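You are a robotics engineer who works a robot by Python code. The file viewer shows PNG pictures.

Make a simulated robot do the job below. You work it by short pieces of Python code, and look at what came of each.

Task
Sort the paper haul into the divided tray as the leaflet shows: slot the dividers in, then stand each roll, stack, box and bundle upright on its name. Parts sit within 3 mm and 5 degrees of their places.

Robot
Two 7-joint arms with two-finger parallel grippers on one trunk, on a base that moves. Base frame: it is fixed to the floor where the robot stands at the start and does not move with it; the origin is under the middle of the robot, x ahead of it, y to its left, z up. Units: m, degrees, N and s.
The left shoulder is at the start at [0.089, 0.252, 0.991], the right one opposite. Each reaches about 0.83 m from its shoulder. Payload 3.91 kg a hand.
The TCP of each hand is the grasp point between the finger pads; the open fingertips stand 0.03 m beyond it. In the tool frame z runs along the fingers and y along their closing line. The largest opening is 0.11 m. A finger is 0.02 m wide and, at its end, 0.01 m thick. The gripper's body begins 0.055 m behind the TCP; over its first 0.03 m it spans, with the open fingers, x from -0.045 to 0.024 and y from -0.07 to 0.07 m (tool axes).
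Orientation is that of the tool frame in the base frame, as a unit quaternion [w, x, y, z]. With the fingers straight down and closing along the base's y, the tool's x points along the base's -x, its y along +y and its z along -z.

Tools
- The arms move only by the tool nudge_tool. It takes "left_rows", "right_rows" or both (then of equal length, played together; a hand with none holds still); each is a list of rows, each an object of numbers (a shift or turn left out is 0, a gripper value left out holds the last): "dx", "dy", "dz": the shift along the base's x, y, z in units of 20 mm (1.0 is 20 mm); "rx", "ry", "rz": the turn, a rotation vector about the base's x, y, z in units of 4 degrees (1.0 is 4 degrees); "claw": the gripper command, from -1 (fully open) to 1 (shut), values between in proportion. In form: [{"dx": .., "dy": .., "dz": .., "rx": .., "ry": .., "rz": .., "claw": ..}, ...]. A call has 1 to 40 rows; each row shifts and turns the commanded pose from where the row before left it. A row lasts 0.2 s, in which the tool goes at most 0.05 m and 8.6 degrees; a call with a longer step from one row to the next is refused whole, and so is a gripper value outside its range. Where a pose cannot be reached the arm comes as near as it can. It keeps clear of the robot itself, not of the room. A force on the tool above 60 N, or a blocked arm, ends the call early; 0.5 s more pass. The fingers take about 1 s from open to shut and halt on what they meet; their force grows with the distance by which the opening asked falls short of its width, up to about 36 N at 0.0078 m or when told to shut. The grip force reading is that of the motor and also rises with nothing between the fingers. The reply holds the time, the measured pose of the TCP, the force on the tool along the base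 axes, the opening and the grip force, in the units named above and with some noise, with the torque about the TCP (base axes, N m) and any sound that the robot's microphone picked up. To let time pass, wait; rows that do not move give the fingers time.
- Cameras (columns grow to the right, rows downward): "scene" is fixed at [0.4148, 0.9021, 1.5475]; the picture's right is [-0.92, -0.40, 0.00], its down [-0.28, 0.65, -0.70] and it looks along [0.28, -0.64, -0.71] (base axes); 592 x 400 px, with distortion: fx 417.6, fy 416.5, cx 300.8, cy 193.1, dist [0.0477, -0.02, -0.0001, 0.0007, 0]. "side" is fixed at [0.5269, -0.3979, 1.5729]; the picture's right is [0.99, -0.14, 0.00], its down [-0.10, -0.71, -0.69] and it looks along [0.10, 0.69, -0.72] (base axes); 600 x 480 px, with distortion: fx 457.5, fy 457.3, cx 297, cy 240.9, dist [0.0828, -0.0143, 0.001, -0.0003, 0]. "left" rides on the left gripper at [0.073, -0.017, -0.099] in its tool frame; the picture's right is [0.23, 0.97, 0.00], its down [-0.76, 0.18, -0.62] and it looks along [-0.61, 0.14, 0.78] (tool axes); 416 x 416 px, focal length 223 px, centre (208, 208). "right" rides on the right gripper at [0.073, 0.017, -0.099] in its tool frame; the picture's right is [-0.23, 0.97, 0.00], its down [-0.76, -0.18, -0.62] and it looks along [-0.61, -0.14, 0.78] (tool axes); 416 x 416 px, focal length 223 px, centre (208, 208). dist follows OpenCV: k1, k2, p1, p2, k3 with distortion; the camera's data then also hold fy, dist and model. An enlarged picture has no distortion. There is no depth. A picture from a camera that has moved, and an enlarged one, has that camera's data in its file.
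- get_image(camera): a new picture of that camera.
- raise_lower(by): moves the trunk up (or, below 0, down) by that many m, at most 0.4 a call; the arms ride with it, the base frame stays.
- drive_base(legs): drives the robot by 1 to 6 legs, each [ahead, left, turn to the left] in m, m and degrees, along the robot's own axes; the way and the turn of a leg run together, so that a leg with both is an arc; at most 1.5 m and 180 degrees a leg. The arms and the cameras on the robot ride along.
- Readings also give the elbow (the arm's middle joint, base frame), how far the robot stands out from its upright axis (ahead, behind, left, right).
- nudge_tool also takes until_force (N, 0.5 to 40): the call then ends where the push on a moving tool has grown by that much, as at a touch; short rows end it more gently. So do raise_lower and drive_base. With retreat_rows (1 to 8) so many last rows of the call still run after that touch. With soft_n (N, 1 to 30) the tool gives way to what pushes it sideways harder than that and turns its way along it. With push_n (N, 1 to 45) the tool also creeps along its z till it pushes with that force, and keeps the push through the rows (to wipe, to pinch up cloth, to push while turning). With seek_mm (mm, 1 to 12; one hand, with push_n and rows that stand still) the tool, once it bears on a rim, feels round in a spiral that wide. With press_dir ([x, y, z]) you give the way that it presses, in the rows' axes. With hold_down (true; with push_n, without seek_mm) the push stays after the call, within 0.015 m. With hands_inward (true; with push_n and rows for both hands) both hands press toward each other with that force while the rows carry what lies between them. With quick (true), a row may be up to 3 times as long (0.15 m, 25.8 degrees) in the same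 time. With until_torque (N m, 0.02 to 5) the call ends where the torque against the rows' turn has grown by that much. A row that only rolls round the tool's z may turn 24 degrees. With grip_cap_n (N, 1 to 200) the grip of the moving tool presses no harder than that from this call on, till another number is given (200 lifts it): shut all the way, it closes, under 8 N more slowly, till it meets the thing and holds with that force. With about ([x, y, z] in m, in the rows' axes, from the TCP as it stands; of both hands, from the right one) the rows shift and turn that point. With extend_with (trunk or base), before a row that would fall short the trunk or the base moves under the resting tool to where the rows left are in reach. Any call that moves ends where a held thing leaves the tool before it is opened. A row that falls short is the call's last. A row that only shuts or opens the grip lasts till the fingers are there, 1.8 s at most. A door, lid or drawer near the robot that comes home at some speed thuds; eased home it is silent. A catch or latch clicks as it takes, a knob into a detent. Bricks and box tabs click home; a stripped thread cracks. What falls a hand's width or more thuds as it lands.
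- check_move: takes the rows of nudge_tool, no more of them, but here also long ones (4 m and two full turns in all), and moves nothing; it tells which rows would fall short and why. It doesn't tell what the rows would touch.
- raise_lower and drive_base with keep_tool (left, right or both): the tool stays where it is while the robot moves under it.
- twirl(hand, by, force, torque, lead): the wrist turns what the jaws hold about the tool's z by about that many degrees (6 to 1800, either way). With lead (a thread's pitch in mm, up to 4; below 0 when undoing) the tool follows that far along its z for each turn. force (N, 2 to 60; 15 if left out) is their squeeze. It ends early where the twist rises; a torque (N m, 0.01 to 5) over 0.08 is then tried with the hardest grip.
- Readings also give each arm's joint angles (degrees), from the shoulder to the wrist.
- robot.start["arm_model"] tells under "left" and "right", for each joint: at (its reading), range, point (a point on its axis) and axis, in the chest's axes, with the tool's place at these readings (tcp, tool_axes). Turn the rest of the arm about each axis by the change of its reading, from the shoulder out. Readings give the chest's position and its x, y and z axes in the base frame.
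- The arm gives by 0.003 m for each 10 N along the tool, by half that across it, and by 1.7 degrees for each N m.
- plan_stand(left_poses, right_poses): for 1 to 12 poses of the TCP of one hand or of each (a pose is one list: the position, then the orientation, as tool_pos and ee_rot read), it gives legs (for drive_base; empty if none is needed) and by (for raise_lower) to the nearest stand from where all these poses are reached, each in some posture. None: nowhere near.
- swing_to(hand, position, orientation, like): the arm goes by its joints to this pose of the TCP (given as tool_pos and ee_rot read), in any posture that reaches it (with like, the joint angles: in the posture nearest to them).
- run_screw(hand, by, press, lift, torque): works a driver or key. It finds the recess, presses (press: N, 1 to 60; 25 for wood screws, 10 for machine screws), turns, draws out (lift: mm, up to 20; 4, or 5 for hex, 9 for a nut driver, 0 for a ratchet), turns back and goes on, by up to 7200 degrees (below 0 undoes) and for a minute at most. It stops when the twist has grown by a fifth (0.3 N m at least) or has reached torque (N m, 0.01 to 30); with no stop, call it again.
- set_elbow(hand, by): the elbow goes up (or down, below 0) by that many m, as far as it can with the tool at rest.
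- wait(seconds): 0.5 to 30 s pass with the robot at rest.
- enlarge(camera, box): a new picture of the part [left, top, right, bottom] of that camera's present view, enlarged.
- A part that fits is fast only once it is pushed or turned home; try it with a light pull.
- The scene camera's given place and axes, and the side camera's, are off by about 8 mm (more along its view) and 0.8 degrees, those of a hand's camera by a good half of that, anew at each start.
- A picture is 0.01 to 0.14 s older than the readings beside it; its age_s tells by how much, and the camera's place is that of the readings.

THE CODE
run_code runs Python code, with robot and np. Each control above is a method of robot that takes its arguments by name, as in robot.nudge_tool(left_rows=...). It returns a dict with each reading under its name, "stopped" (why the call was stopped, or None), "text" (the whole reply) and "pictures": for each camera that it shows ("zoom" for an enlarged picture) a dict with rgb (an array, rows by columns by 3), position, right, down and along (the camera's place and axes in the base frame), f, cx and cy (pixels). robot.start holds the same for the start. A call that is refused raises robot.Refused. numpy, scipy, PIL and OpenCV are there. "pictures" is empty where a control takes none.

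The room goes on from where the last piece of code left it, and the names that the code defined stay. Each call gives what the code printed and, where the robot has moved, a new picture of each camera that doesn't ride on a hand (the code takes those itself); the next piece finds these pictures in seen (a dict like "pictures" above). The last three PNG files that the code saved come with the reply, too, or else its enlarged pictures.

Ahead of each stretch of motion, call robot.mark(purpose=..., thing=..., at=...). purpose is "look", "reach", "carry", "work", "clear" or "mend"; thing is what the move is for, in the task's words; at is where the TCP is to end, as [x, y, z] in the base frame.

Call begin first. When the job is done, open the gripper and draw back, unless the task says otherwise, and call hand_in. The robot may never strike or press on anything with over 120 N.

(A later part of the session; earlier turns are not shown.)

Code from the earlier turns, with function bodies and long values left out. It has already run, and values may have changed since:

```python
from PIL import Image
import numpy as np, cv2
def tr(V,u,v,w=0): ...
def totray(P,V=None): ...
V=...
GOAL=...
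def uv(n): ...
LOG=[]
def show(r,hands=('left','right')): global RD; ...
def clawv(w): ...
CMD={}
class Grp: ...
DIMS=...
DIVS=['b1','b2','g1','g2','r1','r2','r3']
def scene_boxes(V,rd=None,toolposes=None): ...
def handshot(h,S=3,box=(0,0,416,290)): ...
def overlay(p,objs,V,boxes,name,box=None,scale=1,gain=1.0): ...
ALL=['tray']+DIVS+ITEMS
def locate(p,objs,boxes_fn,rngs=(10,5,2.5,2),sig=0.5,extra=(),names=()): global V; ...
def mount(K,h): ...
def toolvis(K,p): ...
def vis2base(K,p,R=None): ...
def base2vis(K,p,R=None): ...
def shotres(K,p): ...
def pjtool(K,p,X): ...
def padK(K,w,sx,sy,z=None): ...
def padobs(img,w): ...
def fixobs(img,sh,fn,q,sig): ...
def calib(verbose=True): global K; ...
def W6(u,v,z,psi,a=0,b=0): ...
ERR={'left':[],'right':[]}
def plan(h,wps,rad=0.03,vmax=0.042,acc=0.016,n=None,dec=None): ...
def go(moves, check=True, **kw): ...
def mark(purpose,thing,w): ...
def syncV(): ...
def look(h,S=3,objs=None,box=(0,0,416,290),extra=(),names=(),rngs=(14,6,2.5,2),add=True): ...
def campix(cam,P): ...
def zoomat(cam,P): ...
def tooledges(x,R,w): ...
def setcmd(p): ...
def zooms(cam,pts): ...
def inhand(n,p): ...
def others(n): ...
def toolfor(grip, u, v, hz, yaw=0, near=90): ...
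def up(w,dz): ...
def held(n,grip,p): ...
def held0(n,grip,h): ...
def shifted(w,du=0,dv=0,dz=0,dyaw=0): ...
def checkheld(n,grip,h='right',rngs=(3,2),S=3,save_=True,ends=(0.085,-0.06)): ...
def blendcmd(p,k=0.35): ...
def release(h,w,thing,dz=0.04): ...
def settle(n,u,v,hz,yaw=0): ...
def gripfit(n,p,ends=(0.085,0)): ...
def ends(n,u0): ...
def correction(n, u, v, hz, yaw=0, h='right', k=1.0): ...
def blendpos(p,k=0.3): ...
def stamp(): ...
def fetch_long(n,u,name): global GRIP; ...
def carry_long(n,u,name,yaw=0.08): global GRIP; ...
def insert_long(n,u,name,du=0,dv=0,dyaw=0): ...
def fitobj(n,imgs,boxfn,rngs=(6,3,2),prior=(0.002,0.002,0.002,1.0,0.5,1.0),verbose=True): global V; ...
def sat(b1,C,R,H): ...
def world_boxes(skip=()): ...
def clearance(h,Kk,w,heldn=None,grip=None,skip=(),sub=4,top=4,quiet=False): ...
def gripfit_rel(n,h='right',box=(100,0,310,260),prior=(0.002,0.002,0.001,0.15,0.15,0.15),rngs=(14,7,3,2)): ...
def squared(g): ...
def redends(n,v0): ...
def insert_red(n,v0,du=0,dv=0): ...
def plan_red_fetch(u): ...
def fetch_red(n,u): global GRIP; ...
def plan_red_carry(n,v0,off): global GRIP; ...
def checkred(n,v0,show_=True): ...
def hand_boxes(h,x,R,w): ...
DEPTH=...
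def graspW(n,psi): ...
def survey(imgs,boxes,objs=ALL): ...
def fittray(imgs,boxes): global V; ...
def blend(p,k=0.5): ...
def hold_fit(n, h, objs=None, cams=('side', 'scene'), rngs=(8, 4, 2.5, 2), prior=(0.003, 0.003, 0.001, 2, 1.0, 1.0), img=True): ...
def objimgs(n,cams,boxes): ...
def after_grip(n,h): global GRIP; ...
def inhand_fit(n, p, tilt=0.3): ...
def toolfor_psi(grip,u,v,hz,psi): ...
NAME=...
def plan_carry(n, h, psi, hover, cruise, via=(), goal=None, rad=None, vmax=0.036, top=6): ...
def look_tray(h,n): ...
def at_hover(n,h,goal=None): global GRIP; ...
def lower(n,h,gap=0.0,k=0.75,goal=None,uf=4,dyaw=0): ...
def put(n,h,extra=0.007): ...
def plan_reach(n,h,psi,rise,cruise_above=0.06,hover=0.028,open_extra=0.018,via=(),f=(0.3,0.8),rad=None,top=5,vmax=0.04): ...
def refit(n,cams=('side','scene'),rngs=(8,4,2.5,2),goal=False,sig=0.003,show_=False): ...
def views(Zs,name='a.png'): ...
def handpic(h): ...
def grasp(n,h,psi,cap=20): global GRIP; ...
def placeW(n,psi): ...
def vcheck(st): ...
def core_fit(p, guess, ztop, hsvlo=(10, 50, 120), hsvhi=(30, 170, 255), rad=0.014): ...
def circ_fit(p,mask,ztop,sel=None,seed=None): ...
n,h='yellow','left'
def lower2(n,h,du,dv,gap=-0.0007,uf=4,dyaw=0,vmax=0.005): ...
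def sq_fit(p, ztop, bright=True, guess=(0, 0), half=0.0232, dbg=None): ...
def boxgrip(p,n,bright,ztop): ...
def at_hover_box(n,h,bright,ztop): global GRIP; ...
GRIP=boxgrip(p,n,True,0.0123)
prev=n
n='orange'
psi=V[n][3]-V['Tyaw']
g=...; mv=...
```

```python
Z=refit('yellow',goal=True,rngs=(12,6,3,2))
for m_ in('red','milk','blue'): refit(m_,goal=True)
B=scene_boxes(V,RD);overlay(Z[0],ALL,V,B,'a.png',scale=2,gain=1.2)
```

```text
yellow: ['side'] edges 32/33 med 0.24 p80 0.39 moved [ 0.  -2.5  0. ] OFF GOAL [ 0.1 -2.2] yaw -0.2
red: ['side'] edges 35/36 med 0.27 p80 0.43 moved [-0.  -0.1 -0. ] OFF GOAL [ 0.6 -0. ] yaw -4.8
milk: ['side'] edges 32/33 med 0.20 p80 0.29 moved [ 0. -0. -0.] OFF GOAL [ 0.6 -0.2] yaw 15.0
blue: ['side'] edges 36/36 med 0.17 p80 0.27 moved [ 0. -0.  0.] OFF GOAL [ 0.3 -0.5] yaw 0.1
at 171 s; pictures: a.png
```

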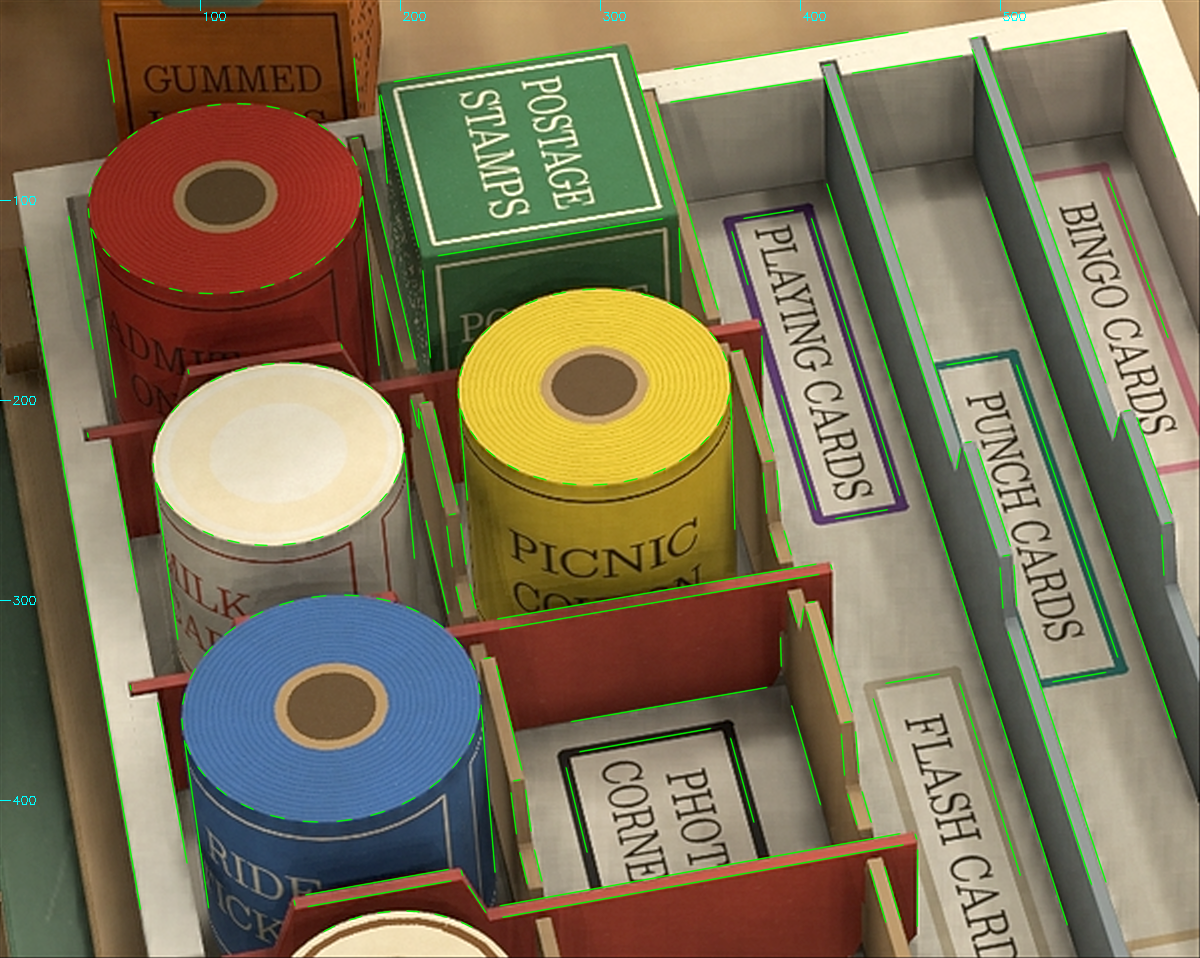

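```python
import os,glob
fs=sorted(glob.glob('*.png'),key=os.path.getmtime);print(len(fs),os.getcwd());print([f for f in fs if 'side' in f or 'scene' in f][-14:]);print(fs[-12:])
print([ (l['t'],l['left_width']) for l in LOG[-6:]])
```

```text
3 /workdir/runs/start0
[]
['c.png', 'b.png', 'a.png']
[(160.3, 0.0659), (162.9, 0.0463), (165.5, 0.0463), (168.4, 0.0463), (169.0, 0.0513), (171.1, 0.0625)]
at 171 s; pictures: none, as the robot has not moved
```

```python
def grasp_box(n,h,psi,bright,cap=20):
    global GRIP
    g=graspW(n,psi);mark('reach',NAME[n],g)
    wps=[g] if np.linalg.norm((g-CMD[h])[:2])<0.003 else [up(g,0.022),g]
    r=go({h:dict(wps=wps,rad=0.008,vmax=0.016,acc=0.01,dec=0.005,post=[{'claw':1.0}])},grip_cap_n=cap)
    assert not r['stopped'] and abs(r[h+'_width']-DIMS[n][0])<0.004,'grip'
    p=handshot(h,3,(70,20,347,270));zt=totray(r[h+'_tool_pos'])[2]+0.0007-(totray(V[n][:3])[2]+DIMS[n][2]);print('ztop by reading',zt)
    for z in(zt-0.001,zt,zt+0.001): print(round(z,4),sq_fit(p,z,bright,dbg='a.png' if z==zt else None))
    return p,zt
CMD[h]=CMD[h]+0.4*ERR[h][-1]
p,zt=grasp_box(n,h,psi,False)
```

```text
5 rows
t 173.6 stopped None
left uvh [-62.2 176.3  33.8] ypr [-12.89   0.02  -0.23] F [0.5, 0.4, 0.2] T [0.02, 0.03, -0.01] w 0.0465 g 20.3 q [ 102   50  -87  128 -102   90 -114] el [-0.15  0.47  0.23]
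["left joints allow a turn about the tool's z of: [60.0, -290.0]"]
   read-cmd [0.7 0.1 0.6] [-0.17 -0.01 -0.26]
ztop by reading 0.016530432347474214
0.0155 {'c': array([ 1.  , -0.35]), 'size': array([41.8 , 41.51]), 'yaw': np.float64(-0.01), 'ok': array([1.  , 1.  , 1.  , 0.97])}
0.0165 {'c': array([ 0.35, -0.18]), 'size': array([42.1 , 41.84]), 'yaw': np.float64(-0.04), 'ok': array([1.  , 1.  , 1.  , 0.97])}
0.0175 {'c': array([-0.28, -0.05]), 'size': array([42.46, 42.29]), 'yaw': np.float64(-0.09), 'ok': array([1.  , 1.  , 1.  , 0.97])}
at 174 s; pictures: scene, side, a.png
```

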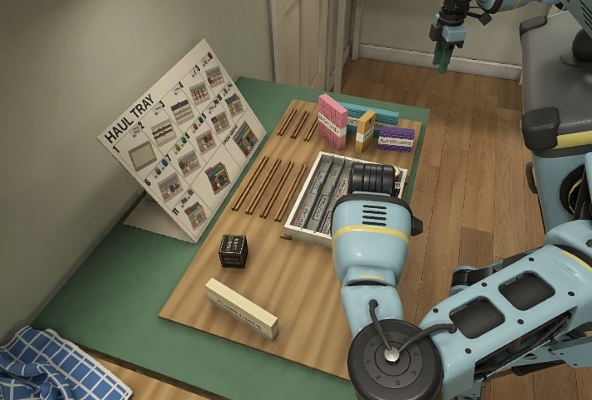

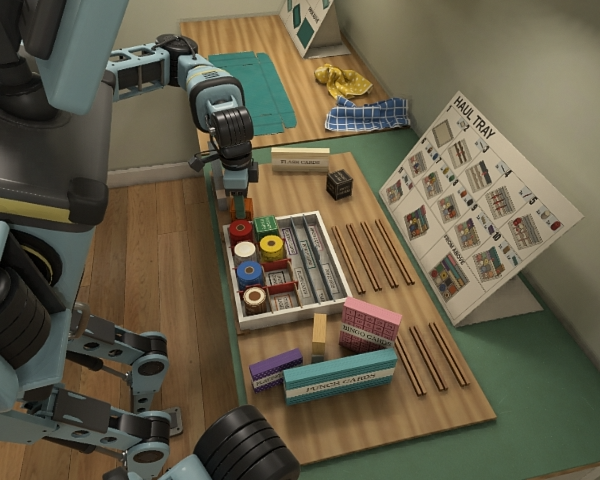

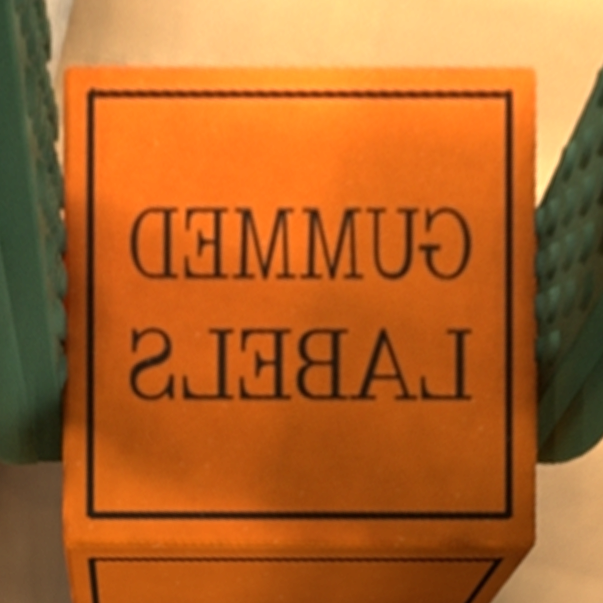

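```python
GRIP=boxgrip(p,n,False,zt)
g,mv,pr=plan_carry(n,h,0,0.026,0.042,rad=[(0.014,0.03),(0.03,0.011)],vmax=0.036,goal=(GOAL[n][0],GOAL[n][1]-0.0003))
for k in plan(h,mv['wps'],mv['rad'],mv['vmax'],dec=0.007): print(np.round(totray(k[:3])*1000,0),round(k[3]-V['Tyaw']),end=' ')
assert pr[3:].min()>0.005
mark('carry',NAME[n],placeW(n,0))
r=go({h:mv})
p=at_hover_box(n,h,False,zt)
```

```text
{'c': array([ 0.35, -0.18]), 'size': array([42.1 , 41.84]), 'yaw': np.float64(-0.04), 'ok': array([1.  , 1.  , 1.  , 0.97])}
14 rows; nearest: [(('tip', 'tray'), np.float64(6.8), 'row', np.float64(0.0)), (('orange', 'nickel'), np.float64(11.6), 'row', np.float64(13.0)), (('orange', 'tray'), np.float64(13.3), 'row', np.float64(2.2)), (('tip', 'b1'), np.float64(13.5), 'row', np.float64(0.0)), (('orange', 'r1'), np.float64(14.6), 'row', np.float64(14.0)), (('orange', 'green'), np.float64(15.1), 'row', np.float64(3.5))]
  min per row [7, 13, 13, 15, 18, 16, 16, 16, 16, 16, 19, 17, 12, 12]
[-63. 176.  33.] -13 [-63. 176.  42.] -13 [-63. 176.  65.] -13 [-63. 176.  99.] -13 [-58. 146. 110.] -11 [-53. 113. 110.] -10 [-47.  79. 110.] -8 [-42.  45. 110.] -7 [-36.  12. 110.] -5 [-31. -22. 110.] -3 [-26. -50. 110.] -2 [-23. -73. 110.] -1 [-20. -89. 106.] 0 [-19. -94.  98.] 0 [-19. -94.  94.] 0 15 rows
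t 176.9 stopped None
left uvh [-20.5 -95.1  93.5] ypr [-0.39  0.12  0.22] F [1.0, -0.1, -0.2] T [0.02, 0.0, 0.04] w 0.0465 g 20.6 q [111   1 -85  91 -96  95 -91] el [-0.05  0.21  0.26]
["left joints allow a turn about the tool's z of: [80.0, -260.0]"]
   read-cmd [-1.1 -0.8 -0.2] [-0.36  0.1   0.2 ]
h58 n 309 med 0.32 p90 0.75 shift [-0.62  0.08 -0.09] [-0.05  0.1   0.06] sd [0.07 0.07 0.06]
tool by camera: uvh [-19.74 -94.91  94.43] ypr [-0.33 -0.02  0.26]
{'c': array([ 0.35, -0.2 ]), 'size': array([42.1, 41.8]), 'yaw': np.float64(0.0), 'ok': array([1., 1., 1., 1.])}
off goal [-0.9  -0.73 25.9 ] [-0.33 -0.02  0.26]
at 177 s; pictures: scene, side, a.png
```

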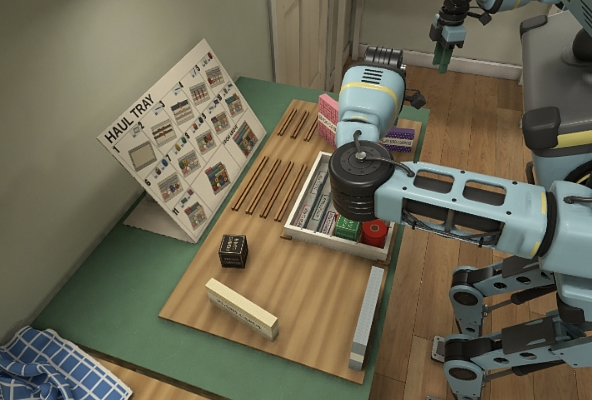

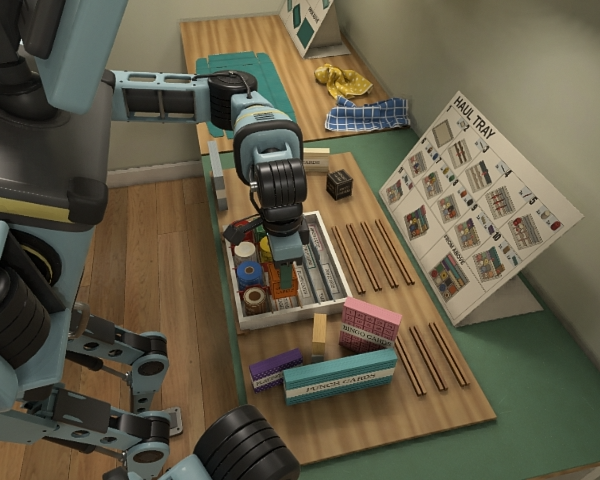

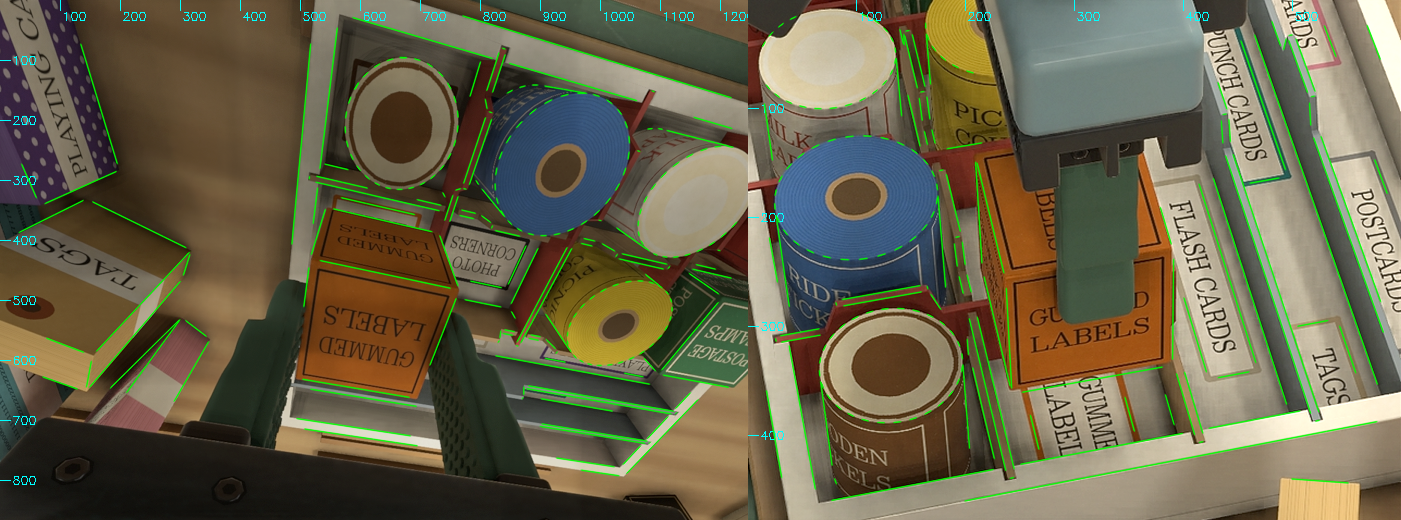

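```python
r=lower2(n,h,0.3,0.3,gap=-0.0010)
p=at_hover_box(n,h,False,zt)
```

```text
13 rows
t 179.8 stopped None
left uvh [-19.8 -94.4  39. ] ypr [-0.39  0.12  0.22] F [0.1, 0.3, 2.1] T [0.0, -0.04, 0.01] w 0.0465 g 20.6 q [ 106    1  -89   89 -100   91  -92] el [-0.06  0.21  0.23]
["left joints allow a turn about the tool's z of: [80.0, -270.0]"]
   read-cmd [-0.6 -0.3  0.2] [-0.36  0.1   0.2 ]
h59 n 203 med 0.29 p90 1.08 shift [0.38 0.71 1.84] [-0.21 -0.07  0.02] sd [0.05 0.05 0.04]
tool by camera: uvh [-18.58 -94.6   39.55] ypr [-0.36 -0.01  0.2 ]
{'c': array([ 0.35, -0.2 ]), 'size': array([42.1, 41.8]), 'yaw': np.float64(0.0), 'ok': array([1., 1., 1., 1.])}
off goal [  0.32  -0.41 -28.98] [-0.36 -0.01  0.2 ]
at 180 s; pictures: scene, side, a.png
```

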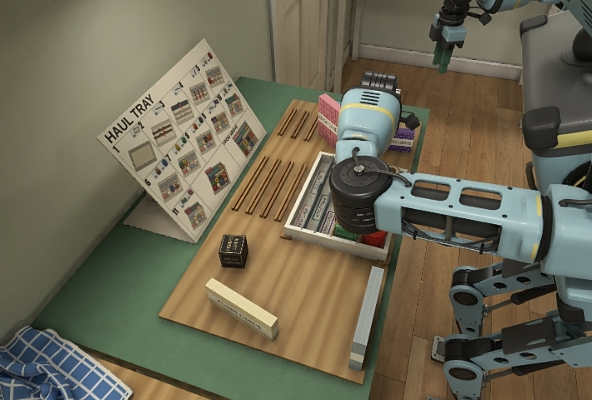

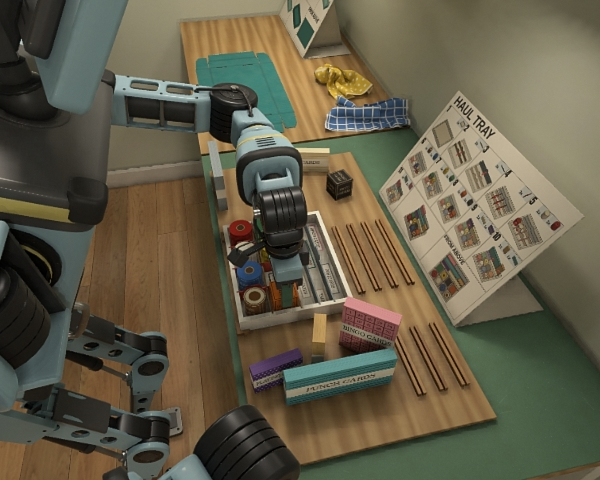

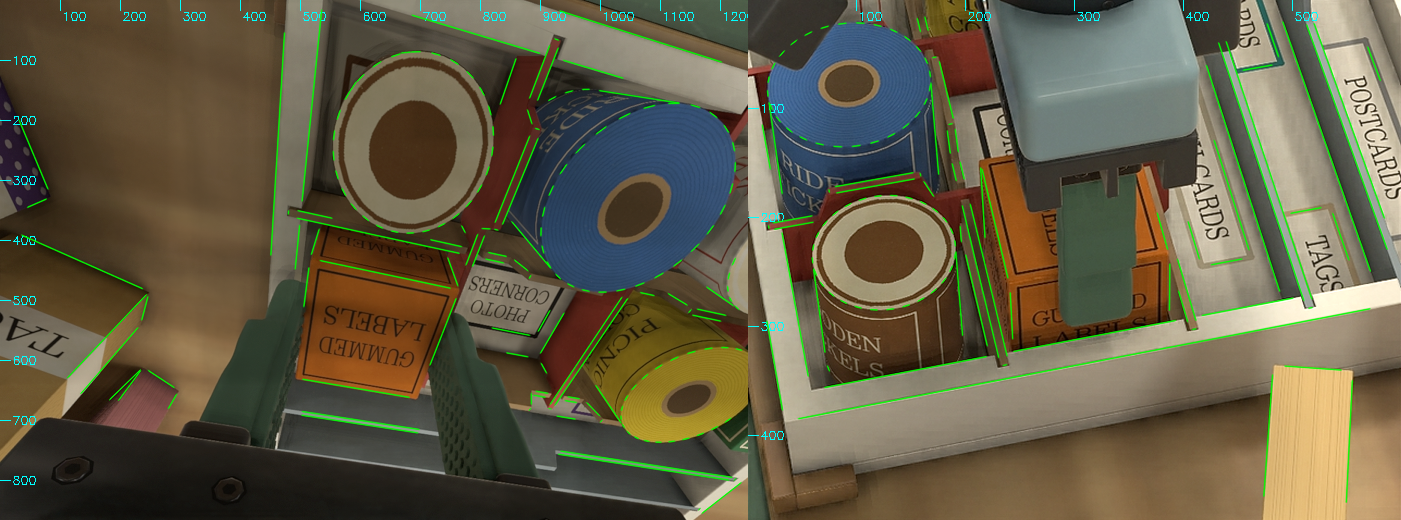

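```python
put(n,h,extra=0.008);V[n][:3]=tr(V,-0.0194,-0.0948,-0.028)
prev=n;n='black';DEPTH[n]=0.0085
Zb=refit(n,rngs=(3,2,1.5))
psi=V[n][3]-V['Tyaw'];print(psi,uv(n))
g,mv=plan_reach(n,h,psi,rise=0.052,cruise_above=0.055,hover=0.024,open_extra=0.016,f=(0.35,0.8),rad=[(0.02,0.04),(0.05,0.022)],vmax=0.044)
mv['acc']=0.012
for k in plan(h,mv['wps'],mv['rad'],mv['vmax'],acc=0.012,dec=0.008): print(np.round(totray(k[:3])*1000,0),round(k[3]-V['Tyaw']),end=' ')
mark('reach',NAME[n],g)
r=go({h:mv})
views([zoomat('side',V[prev][:3]+[0,0,0.03]),zoomat('side',V[n][:3]+[0,0,0.03]),handpic(h)])
```

```text
t 180.4 stopped None
left uvh [-19.8 -94.2  38.9] ypr [-0.05  0.12  0.11] F [0.1, 0.5, -0.4] T [-0.02, 0.0, -0.03] w 0.0563 g 0.1 q [ 106    1  -89   89 -100   91  -92] el [-0.06  0.21  0.23]
["left joints allow a turn about the tool's z of: [80.0, -270.0]"]
black: ['side', 'scene'] edges 52/60 med 0.22 p80 0.38 moved [-0.1 -0.   1.2]
13.889814538981259 [0.1917 0.2237]
14 rows; nearest: [(('tip', 'orange'), np.float64(3.3), 'row', np.float64(1.2)), (('tip', 'tray'), np.float64(9.6), 'row', np.float64(0.0)), (('tip', 'r1'), np.float64(9.6), 'row', np.float64(0.0)), (('tip', 'black'), np.float64(14.4), 'row', np.float64(14.0)), (('finger', 'orange'), np.float64(15.6), 'row', np.float64(0.0))]
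  min per row [3, 3, 21, 36, 36, 36, 50, 51, 45, 45, 42, 32, 20, 14]
  descent: 3 rows; nearest: [(('tip', 'black'), np.float64(8.0), 'row', np.float64(1.0)), (('finger', 'black'), np.float64(20.4), 'row', np.float64(3.0)), (('finger', 'flash'), np.float64(39.9), 'row', np.float64(0.0))]
  min per row [8, 8, 8]
[-19. -94.  39.] 0 [-19. -94.  46.] 0 [-19. -94.  64.] 0 [-12. -84.  87.] 0 [  9. -51.  91.] 2 [ 33. -16.  91.] 3 [56. 19. 92.] 5 [79. 54. 92.] 6 [102.  89.  92.] 8 [126. 124.  92.] 10 [148. 158.  92.] 11 [167. 187.  92.] 12 [182. 209.  89.] 13 [191. 222.  79.] 14 [192. 224.  67.] 14 [192. 224.  62.] 14 15 rows
t 183.9 stopped None
left uvh [191.2 224.   59.8] ypr [13.67  0.13  0.09] F [-0.2, -0.2, 0.5] T [0.03, -0.02, -0.02] w 0.0643 g 0.0 q [ 110   29  -83   63  -97   90 -132] el [-0.08  0.37  0.26]
["left joints allow a turn about the tool's z of: [40.0, -300.0]"]
   read-cmd [-0.4  0.3 -2. ] [-0.19  0.1   0.08]
at 184 s; pictures: scene, side, a.png
```

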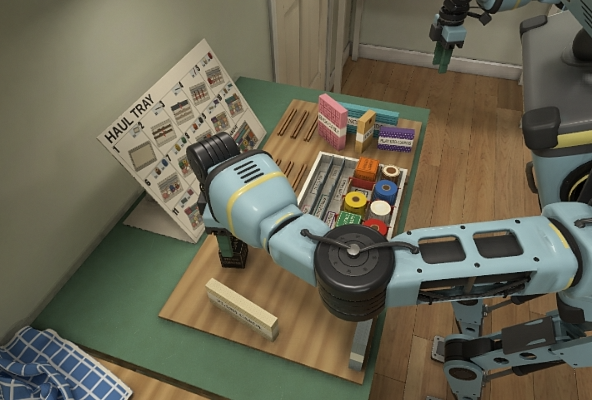

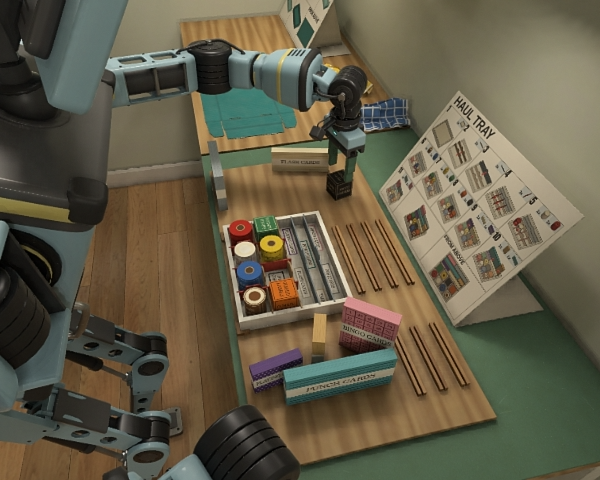

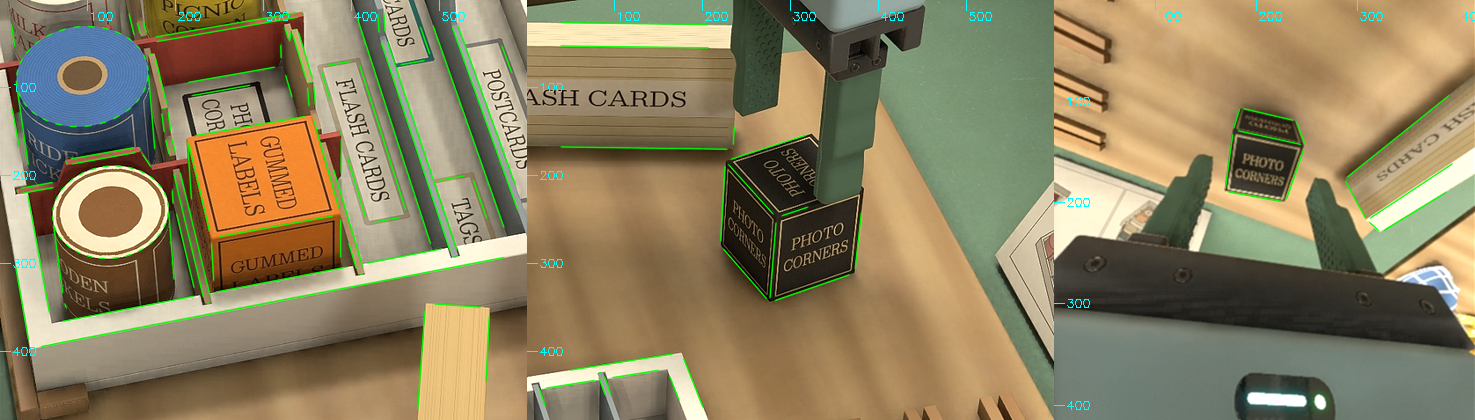

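```python
p=handshot(h,3,(70,20,347,270))
for z in(0.042,0.043,0.044): print(z,sq_fit(p,z,True))
s=sq_fit(p,0.043,True)
if abs(s['yaw'])>0.5 and abs(s['yaw'])<2.5: psi=psi-0.2-s['yaw']
print(psi)
CMD[h]=CMD[h]+0.3*ERR[h][-1]
p,zt=grasp_box(n,h,psi,True)
```

```text
0.042 {'c': array([ 0.11, -0.85]), 'size': array([41.42, 41.7 ]), 'yaw': np.float64(-0.05), 'ok': array([1., 1., 1., 1.])}
0.043 {'c': array([-0.43, -0.74]), 'size': array([41.71, 42.04]), 'yaw': np.float64(-0.21), 'ok': array([1., 1., 1., 1.])}
0.044 {'c': array([-0.96, -0.65]), 'size': array([42.01, 42.31]), 'yaw': np.float64(-0.16), 'ok': array([1., 1., 1., 1.])}
13.889814538981259
5 rows
t 186.3 stopped None
left uvh [191.9 224.   37.6] ypr [13.67  0.15  0.21] F [-0.4, -0.5, -0.6] T [0.03, -0.01, -0.01] w 0.0461 g 20.8 q [ 108   28  -84   62  -98   88 -133] el [-0.08  0.37  0.24]
["left joints allow a turn about the tool's z of: [40.0, -310.0]"]
   read-cmd [ 0.3  0.3 -0.2] [-0.19  0.12  0.19]
ztop by reading 0.020220666317271055
0.0192 {'c': array([-0.08, -0.21]), 'size': array([41.59, 41.02]), 'yaw': np.float64(-0.04), 'ok': array([1.  , 1.  , 1.  , 0.77])}
0.0202 {'c': array([-0.71, -0.09]), 'size': array([41.96, 41.39]), 'yaw': np.float64(-0.12), 'ok': array([1.  , 1.  , 1.  , 0.77])}
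0.0212 {'c': array([-1.35,  0.05]), 'size': array([42.31, 41.7 ]), 'yaw': np.float64(-0.07), 'ok': array([1.  , 1.  , 1.  , 0.81])}
at 186 s; pictures: scene, side, a.png
```

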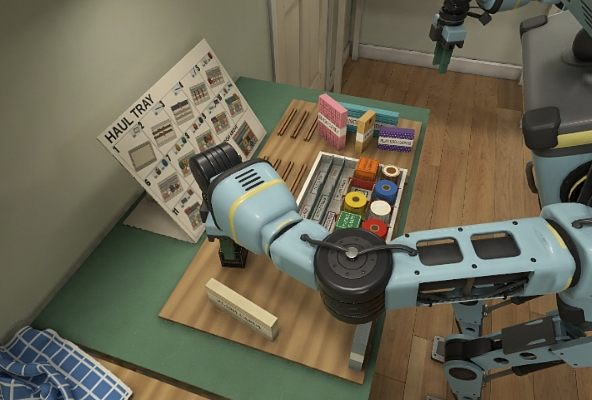

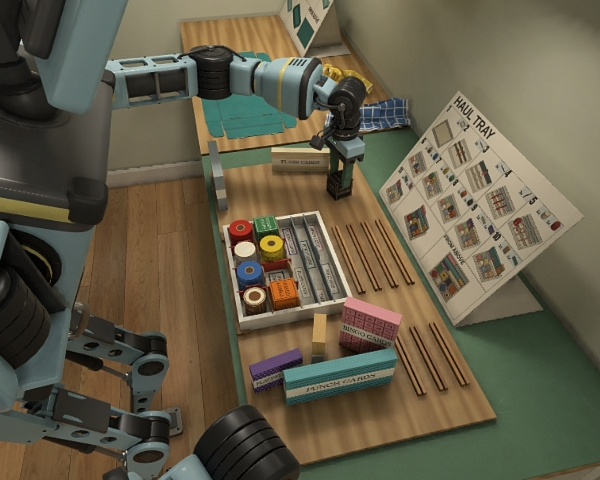

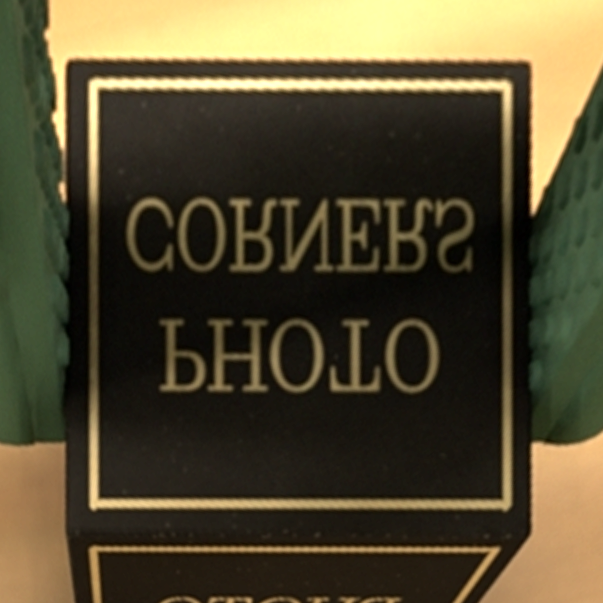

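```python
zt=0.0206;GRIP=boxgrip(p,n,True,zt)
goal=(GOAL[n][0],GOAL[n][1]-0.0006)
g,mv,pr=plan_carry(n,h,180,0.030,0.044,rad=[(0.03,0.04),(0.03,0.010)],vmax=0.036,goal=goal)
Kk=plan(h,mv['wps'],mv['rad'],mv['vmax'],dec=0.007)
for k in Kk: print(np.round(totray(k[:3])*1000,0),round(k[3]-V['Tyaw']),end=' ')
print(np.abs(np.diff(Kk[:,3])).max())
```

```text
{'c': array([-0.95, -0.05]), 'size': array([42.11, 41.5 ]), 'yaw': np.float64(-0.06), 'ok': array([1.  , 1.  , 1.  , 0.77])}
30 rows; nearest: [(('black', 'blue'), np.float64(8.1), 'row', np.float64(30.0)), (('black', 'yellow'), np.float64(11.8), 'row', np.float64(28.5)), (('black', 'orange'), np.float64(14.8), 'row', np.float64(30.0)), (('black', 'r1'), np.float64(18.0), 'row', np.float64(30.0)), (('black', 'b1'), np.float64(18.1), 'row', np.float64(30.0)), (('black', 'b2'), np.float64(18.1), 'row', np.float64(30.0))]
  min per row [49, 49, 49, 59, 59, 49, 44, 44, 44, 44, 44, 44, 44, 44, 44, 43, 32, 25, 20, 18, 18, 18, 18, 18, 18, 18, 17, 14, 12, 8]
[192. 224.  38.] 14 [192. 224.  49.] 14 [192. 224.  75.] 14 [187. 219. 105.] 17 [179. 208. 113.] 24 [171. 198. 116.] 30 [162. 188. 116.] 37 [154. 178. 116.] 44 [145. 168. 116.] 50 [137. 157. 116.] 57 [129. 147. 116.] 64 [120. 137. 116.] 70 [112. 127. 116.] 77 [103. 116. 116.] 84 [ 95. 106. 116.] 90 [ 86.  96. 116.] 97 [ 78.  86. 116.] 103 [ 70.  76. 116.] 110 [ 61.  65. 116.] 117 [ 53.  55. 116.] 123 [ 44.  45. 116.] 130 [ 36.  35. 116.] 137 [ 28.  25. 116.] 143 [ 19.  14. 116.] 150 [ 11.   4. 116.] 157 [  2.  -6. 116.] 163 [ -5. -15. 116.] 169 [-11. -23. 114.] 174 [-16. -28. 112.] 178 [-19. -32. 107.] 180 [-19. -32. 102.] 180 6.639444520339339
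at 186 s; pictures: none, as the robot has not moved
```

```python
mark('carry',NAME[n],placeW(n,180))
r=go({h:mv})
p=at_hover_box(n,h,True,zt)
refit('yellow',goal=True,cams=('side',))
```

```text
31 rows
t 192.6 stopped None
left uvh [-19.  -32.2 101. ] ypr [179.95  -0.12  -0.22] F [-0.6, -0.1, -0.5] T [0.02, 0.02, -0.01] w 0.0461 g 20.4 q [110  11 -82 101 -96  98  89] el [-0.05  0.27  0.25]
["left joints allow a turn about the tool's z of: [260.0, -80.0]"]
   read-cmd [-0.2 -0.4 -0.8] [-0.01 -0.1  -0.2 ]
h62 n 307 med 0.3 p90 0.8 shift [-0.38  0.27  0.1 ] [ 0.02 -0.09  0.05] sd [0.09 0.1  0.04]
tool by camera: uvh [-18.73 -32.39 101.88] ypr [179.84  -0.26  -0.32]
{'c': array([-0.91, -0.05]), 'size': array([42.06, 41.5 ]), 'yaw': np.float64(-0.11), 'ok': array([1.  , 1.  , 1.  , 0.84])}
off goal [-0.54 -0.76 29.29] [-180.05   -0.26   -0.32]
yellow not in view
at 193 s; pictures: scene, side, a.png
```

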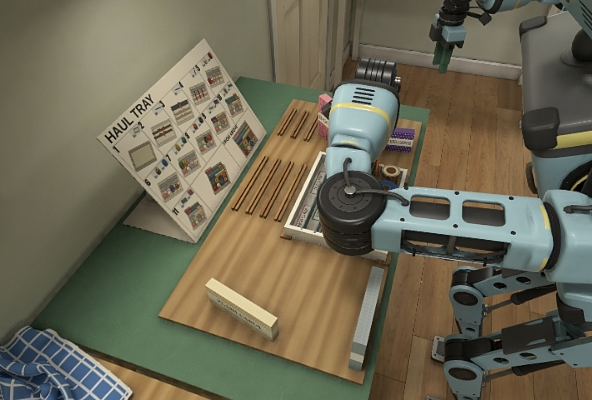

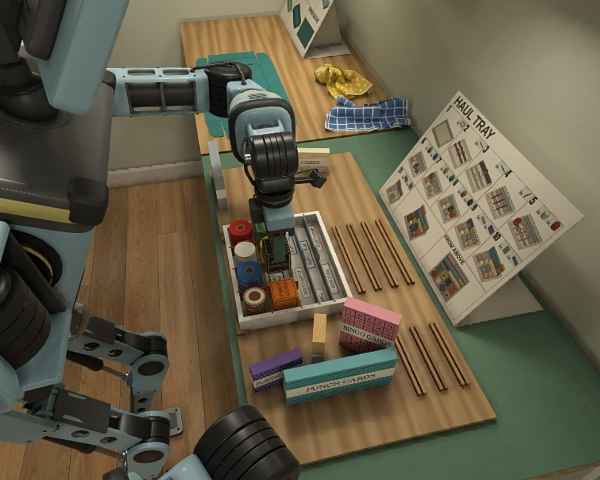

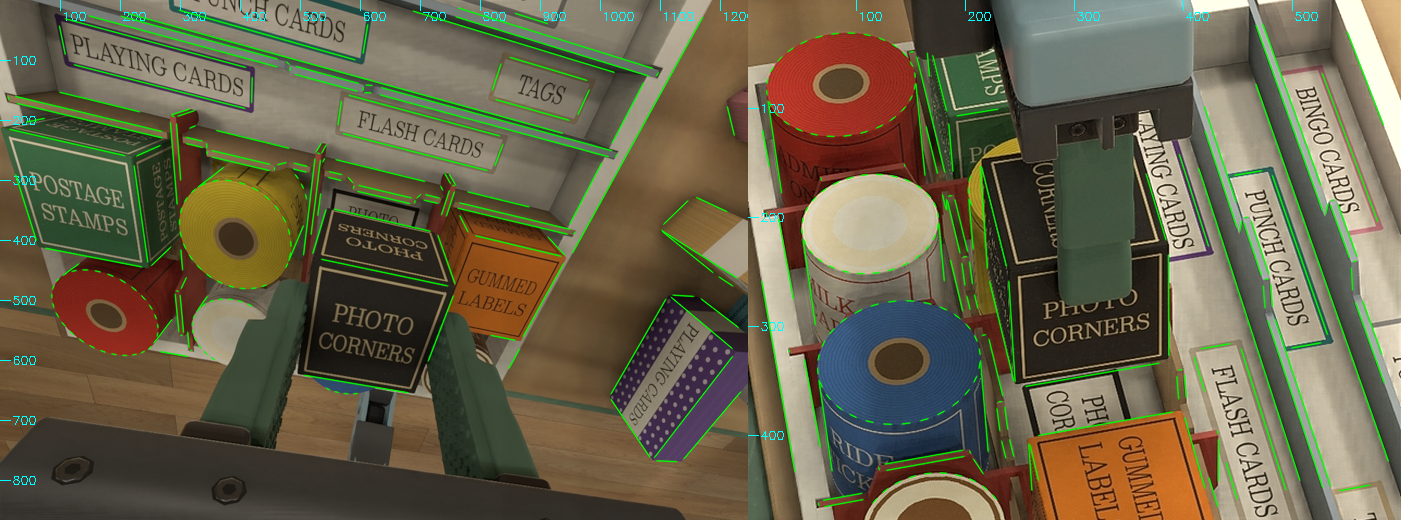

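```python
r=lower2(n,h,0.0,0.0,gap=-0.0006)
p=at_hover_box(n,h,True,zt)
PB=p
```

```text
14 rows
t 195.8 stopped None
left uvh [-18.9 -33.6  44.4] ypr [179.84  -0.01  -0.23] F [0.3, 0.3, -0.3] T [0.04, 0.0, -0.01] w 0.0461 g 20.7 q [ 105   11  -86  100 -101   94   88] el [-0.06  0.27  0.22]
["left joints allow a turn about the tool's z of: [260.0, -90.0]"]
   read-cmd [ 0.  -1.8  0.4] [-0.13  0.02 -0.21]
h63 n 250 med 0.45 p90 1.04 shift [-0.38  0.66  1.14] [ 0.23 -0.09  0.08] sd [0.06 0.07 0.03]
tool by camera: uvh [-17.55 -33.03  45.22] ypr [179.77  -0.24  -0.23]
{'c': array([-0.92, -0.05]), 'size': array([42.06, 41.5 ]), 'yaw': np.float64(-0.1), 'ok': array([1., 1., 1., 1.])}
off goal [  0.74  -1.41 -27.38] [-180.13   -0.25   -0.23]
at 196 s; pictures: scene, side, a.png
```

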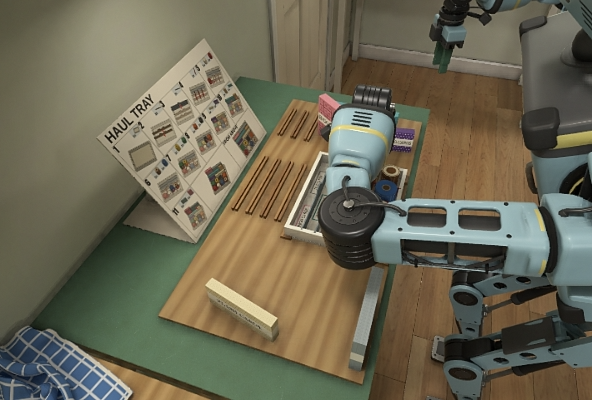

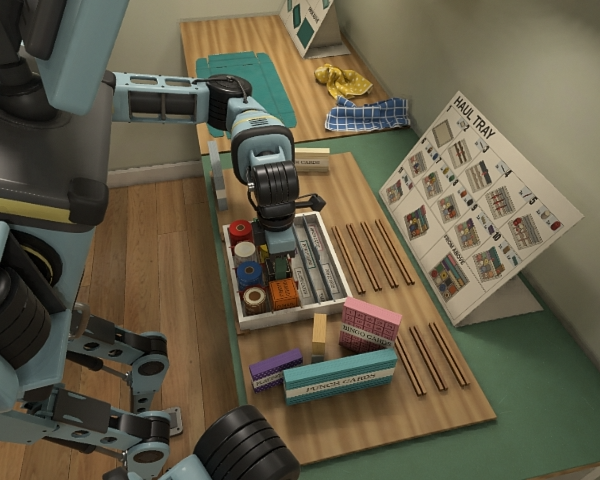

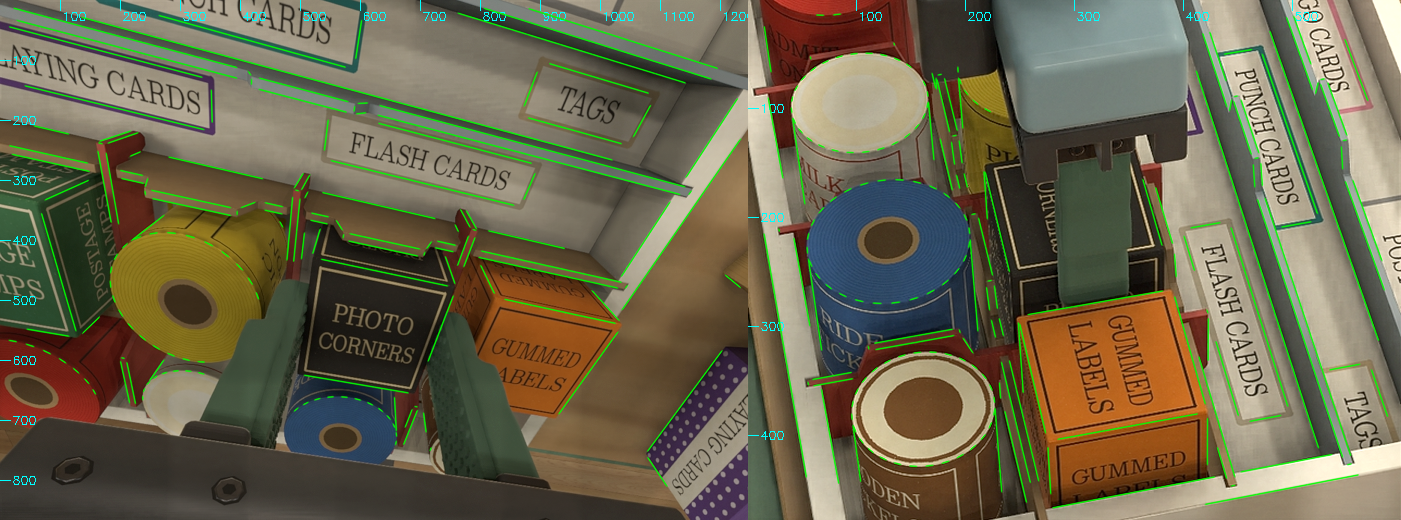

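```python
a=shifted(CMD[h],-0.0002,0.0008,-0.0008);mark('carry',NAME[n],a)
r=go({h:dict(wps=[a],rad=0.001,vmax=0.002,acc=0.002,dec=0.002)},until_force=4)
p=at_hover_box(n,h,True,zt)
PB=p
```

```text
2 rows
t 196.4 stopped None
left uvh [-19.4 -31.1  42.8] ypr [179.72  -0.01  -0.23] F [-0.6, 0.1, -0.2] T [0.01, -0.05, 0.01] w 0.0461 g 20.7 q [ 104   12  -86  100 -101   94   88] el [-0.06  0.27  0.22]
["left joints allow a turn about the tool's z of: [260.0, -90.0]"]
   read-cmd [-0.4 -0.1 -0.4] [-0.24  0.02 -0.21]
h64 n 247 med 0.46 p90 1.06 shift [-0.86 -1.72  0.28] [ 0.16 -0.15  0.06] sd [0.06 0.07 0.03]
tool by camera: uvh [-18.11 -31.7   44.49] ypr [179.74  -0.19  -0.16]
{'c': array([-0.91, -0.05]), 'size': array([42.06, 41.5 ]), 'yaw': np.float64(-0.11), 'ok': array([1., 1., 1., 1.])}
off goal [  0.27  -0.16 -28.11] [-180.15   -0.19   -0.16]
at 196 s; pictures: scene, side, a.png
```

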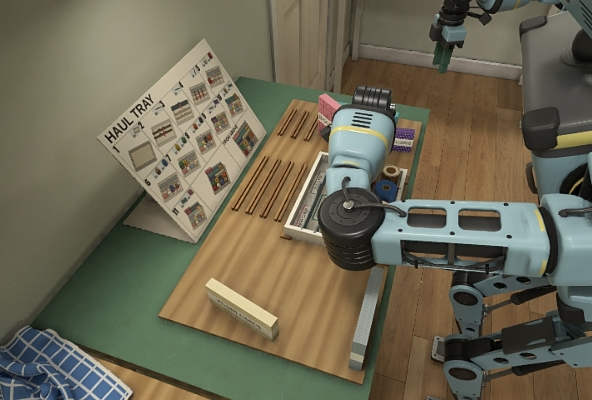

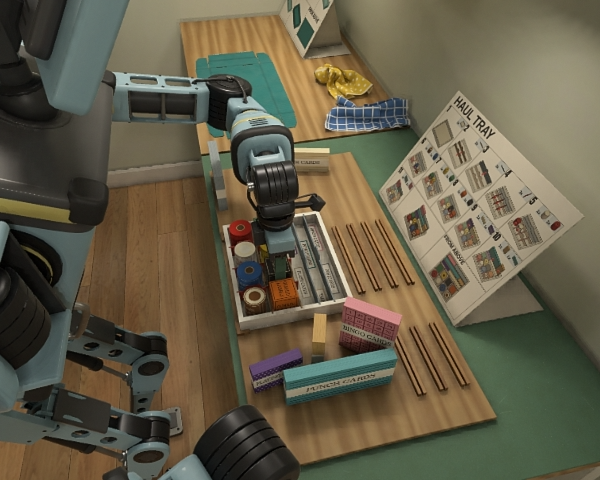

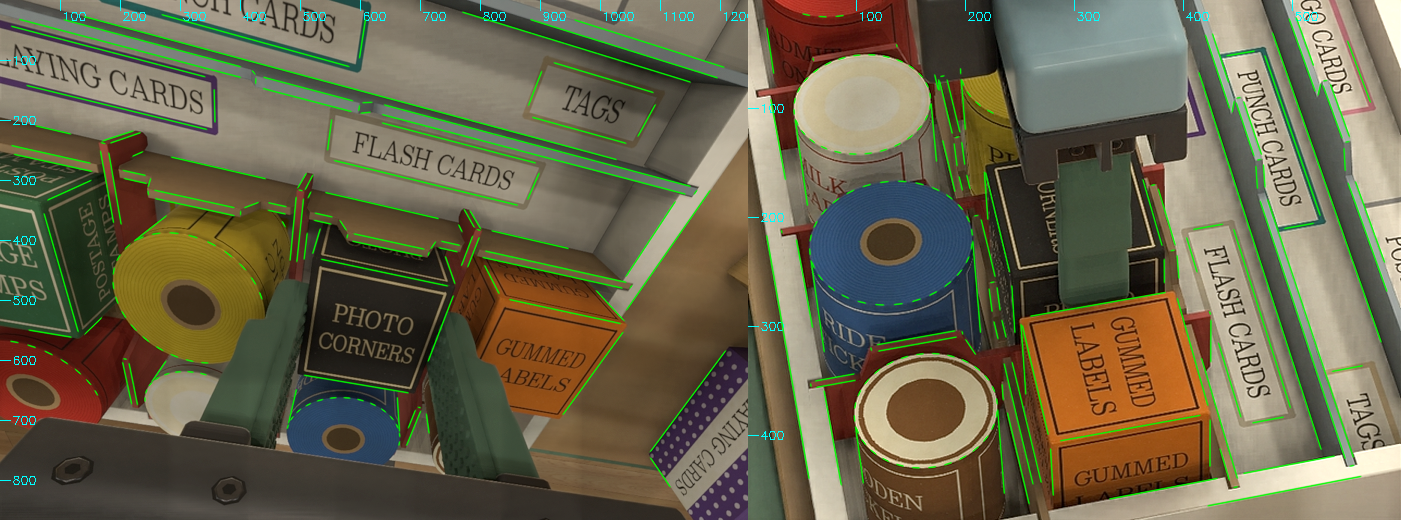

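```python
put(n,h,extra=0.003);V[n][:3]=tr(V,-0.0193,-0.0314,-0.028)
p=look(h,objs=['tray']+DIVS+['red','blue','milk'],rngs=(8,4,2.5,2))
o0=V['yellow'].copy()
fitobj('yellow',[p],p['bx'],rngs=(10,5,3,2),prior=(0.003,0.003,0.0001,0.01,0.02,0.02))
print('yellow off goal',np.round((totray(V['yellow'][:3])[:2]-GOAL['yellow'])*1000,2))
A=PB['rgb'].astype(float).mean(2);B_=p['rgb'].astype(float).mean(2)
Image.fromarray(np.clip(np.dstack([A,B_,B_])*1.8,0,255).astype(np.uint8)).save('a.png')
```

```text
t 197.2 stopped None
left uvh [-19.5 -31.   42.7] ypr [-179.82   -0.01   -0.23] F [-0.3, -0.9, -1.1] T [-0.02, 0.02, 0.02] w 0.0511 g 0.0 q [ 104   12  -86  100 -102   94   88] el [-0.06  0.27  0.22]
["left joints allow a turn about the tool's z of: [260.0, -90.0]"]
h65 n 223 med 0.41 p90 1.06 shift [-0.81 -0.25  0.32] [ 0.24 -0.11 -0.04] sd [0.07 0.07 0.04]
tool by camera: uvh [-18.14 -31.63  44.42] ypr [180.24  -0.2   -0.16]
   left 22 med 0.79 p90 1.16;
yellow uvh [-19.35  28.98 -27.87] ypr [-0.16  0.01 -0.  ] sd [0.07 0.07 0.09 0.01 0.02 0.02]
yellow off goal [ 0.15 -2.27]
at 197 s; pictures: scene, side, a.png
```

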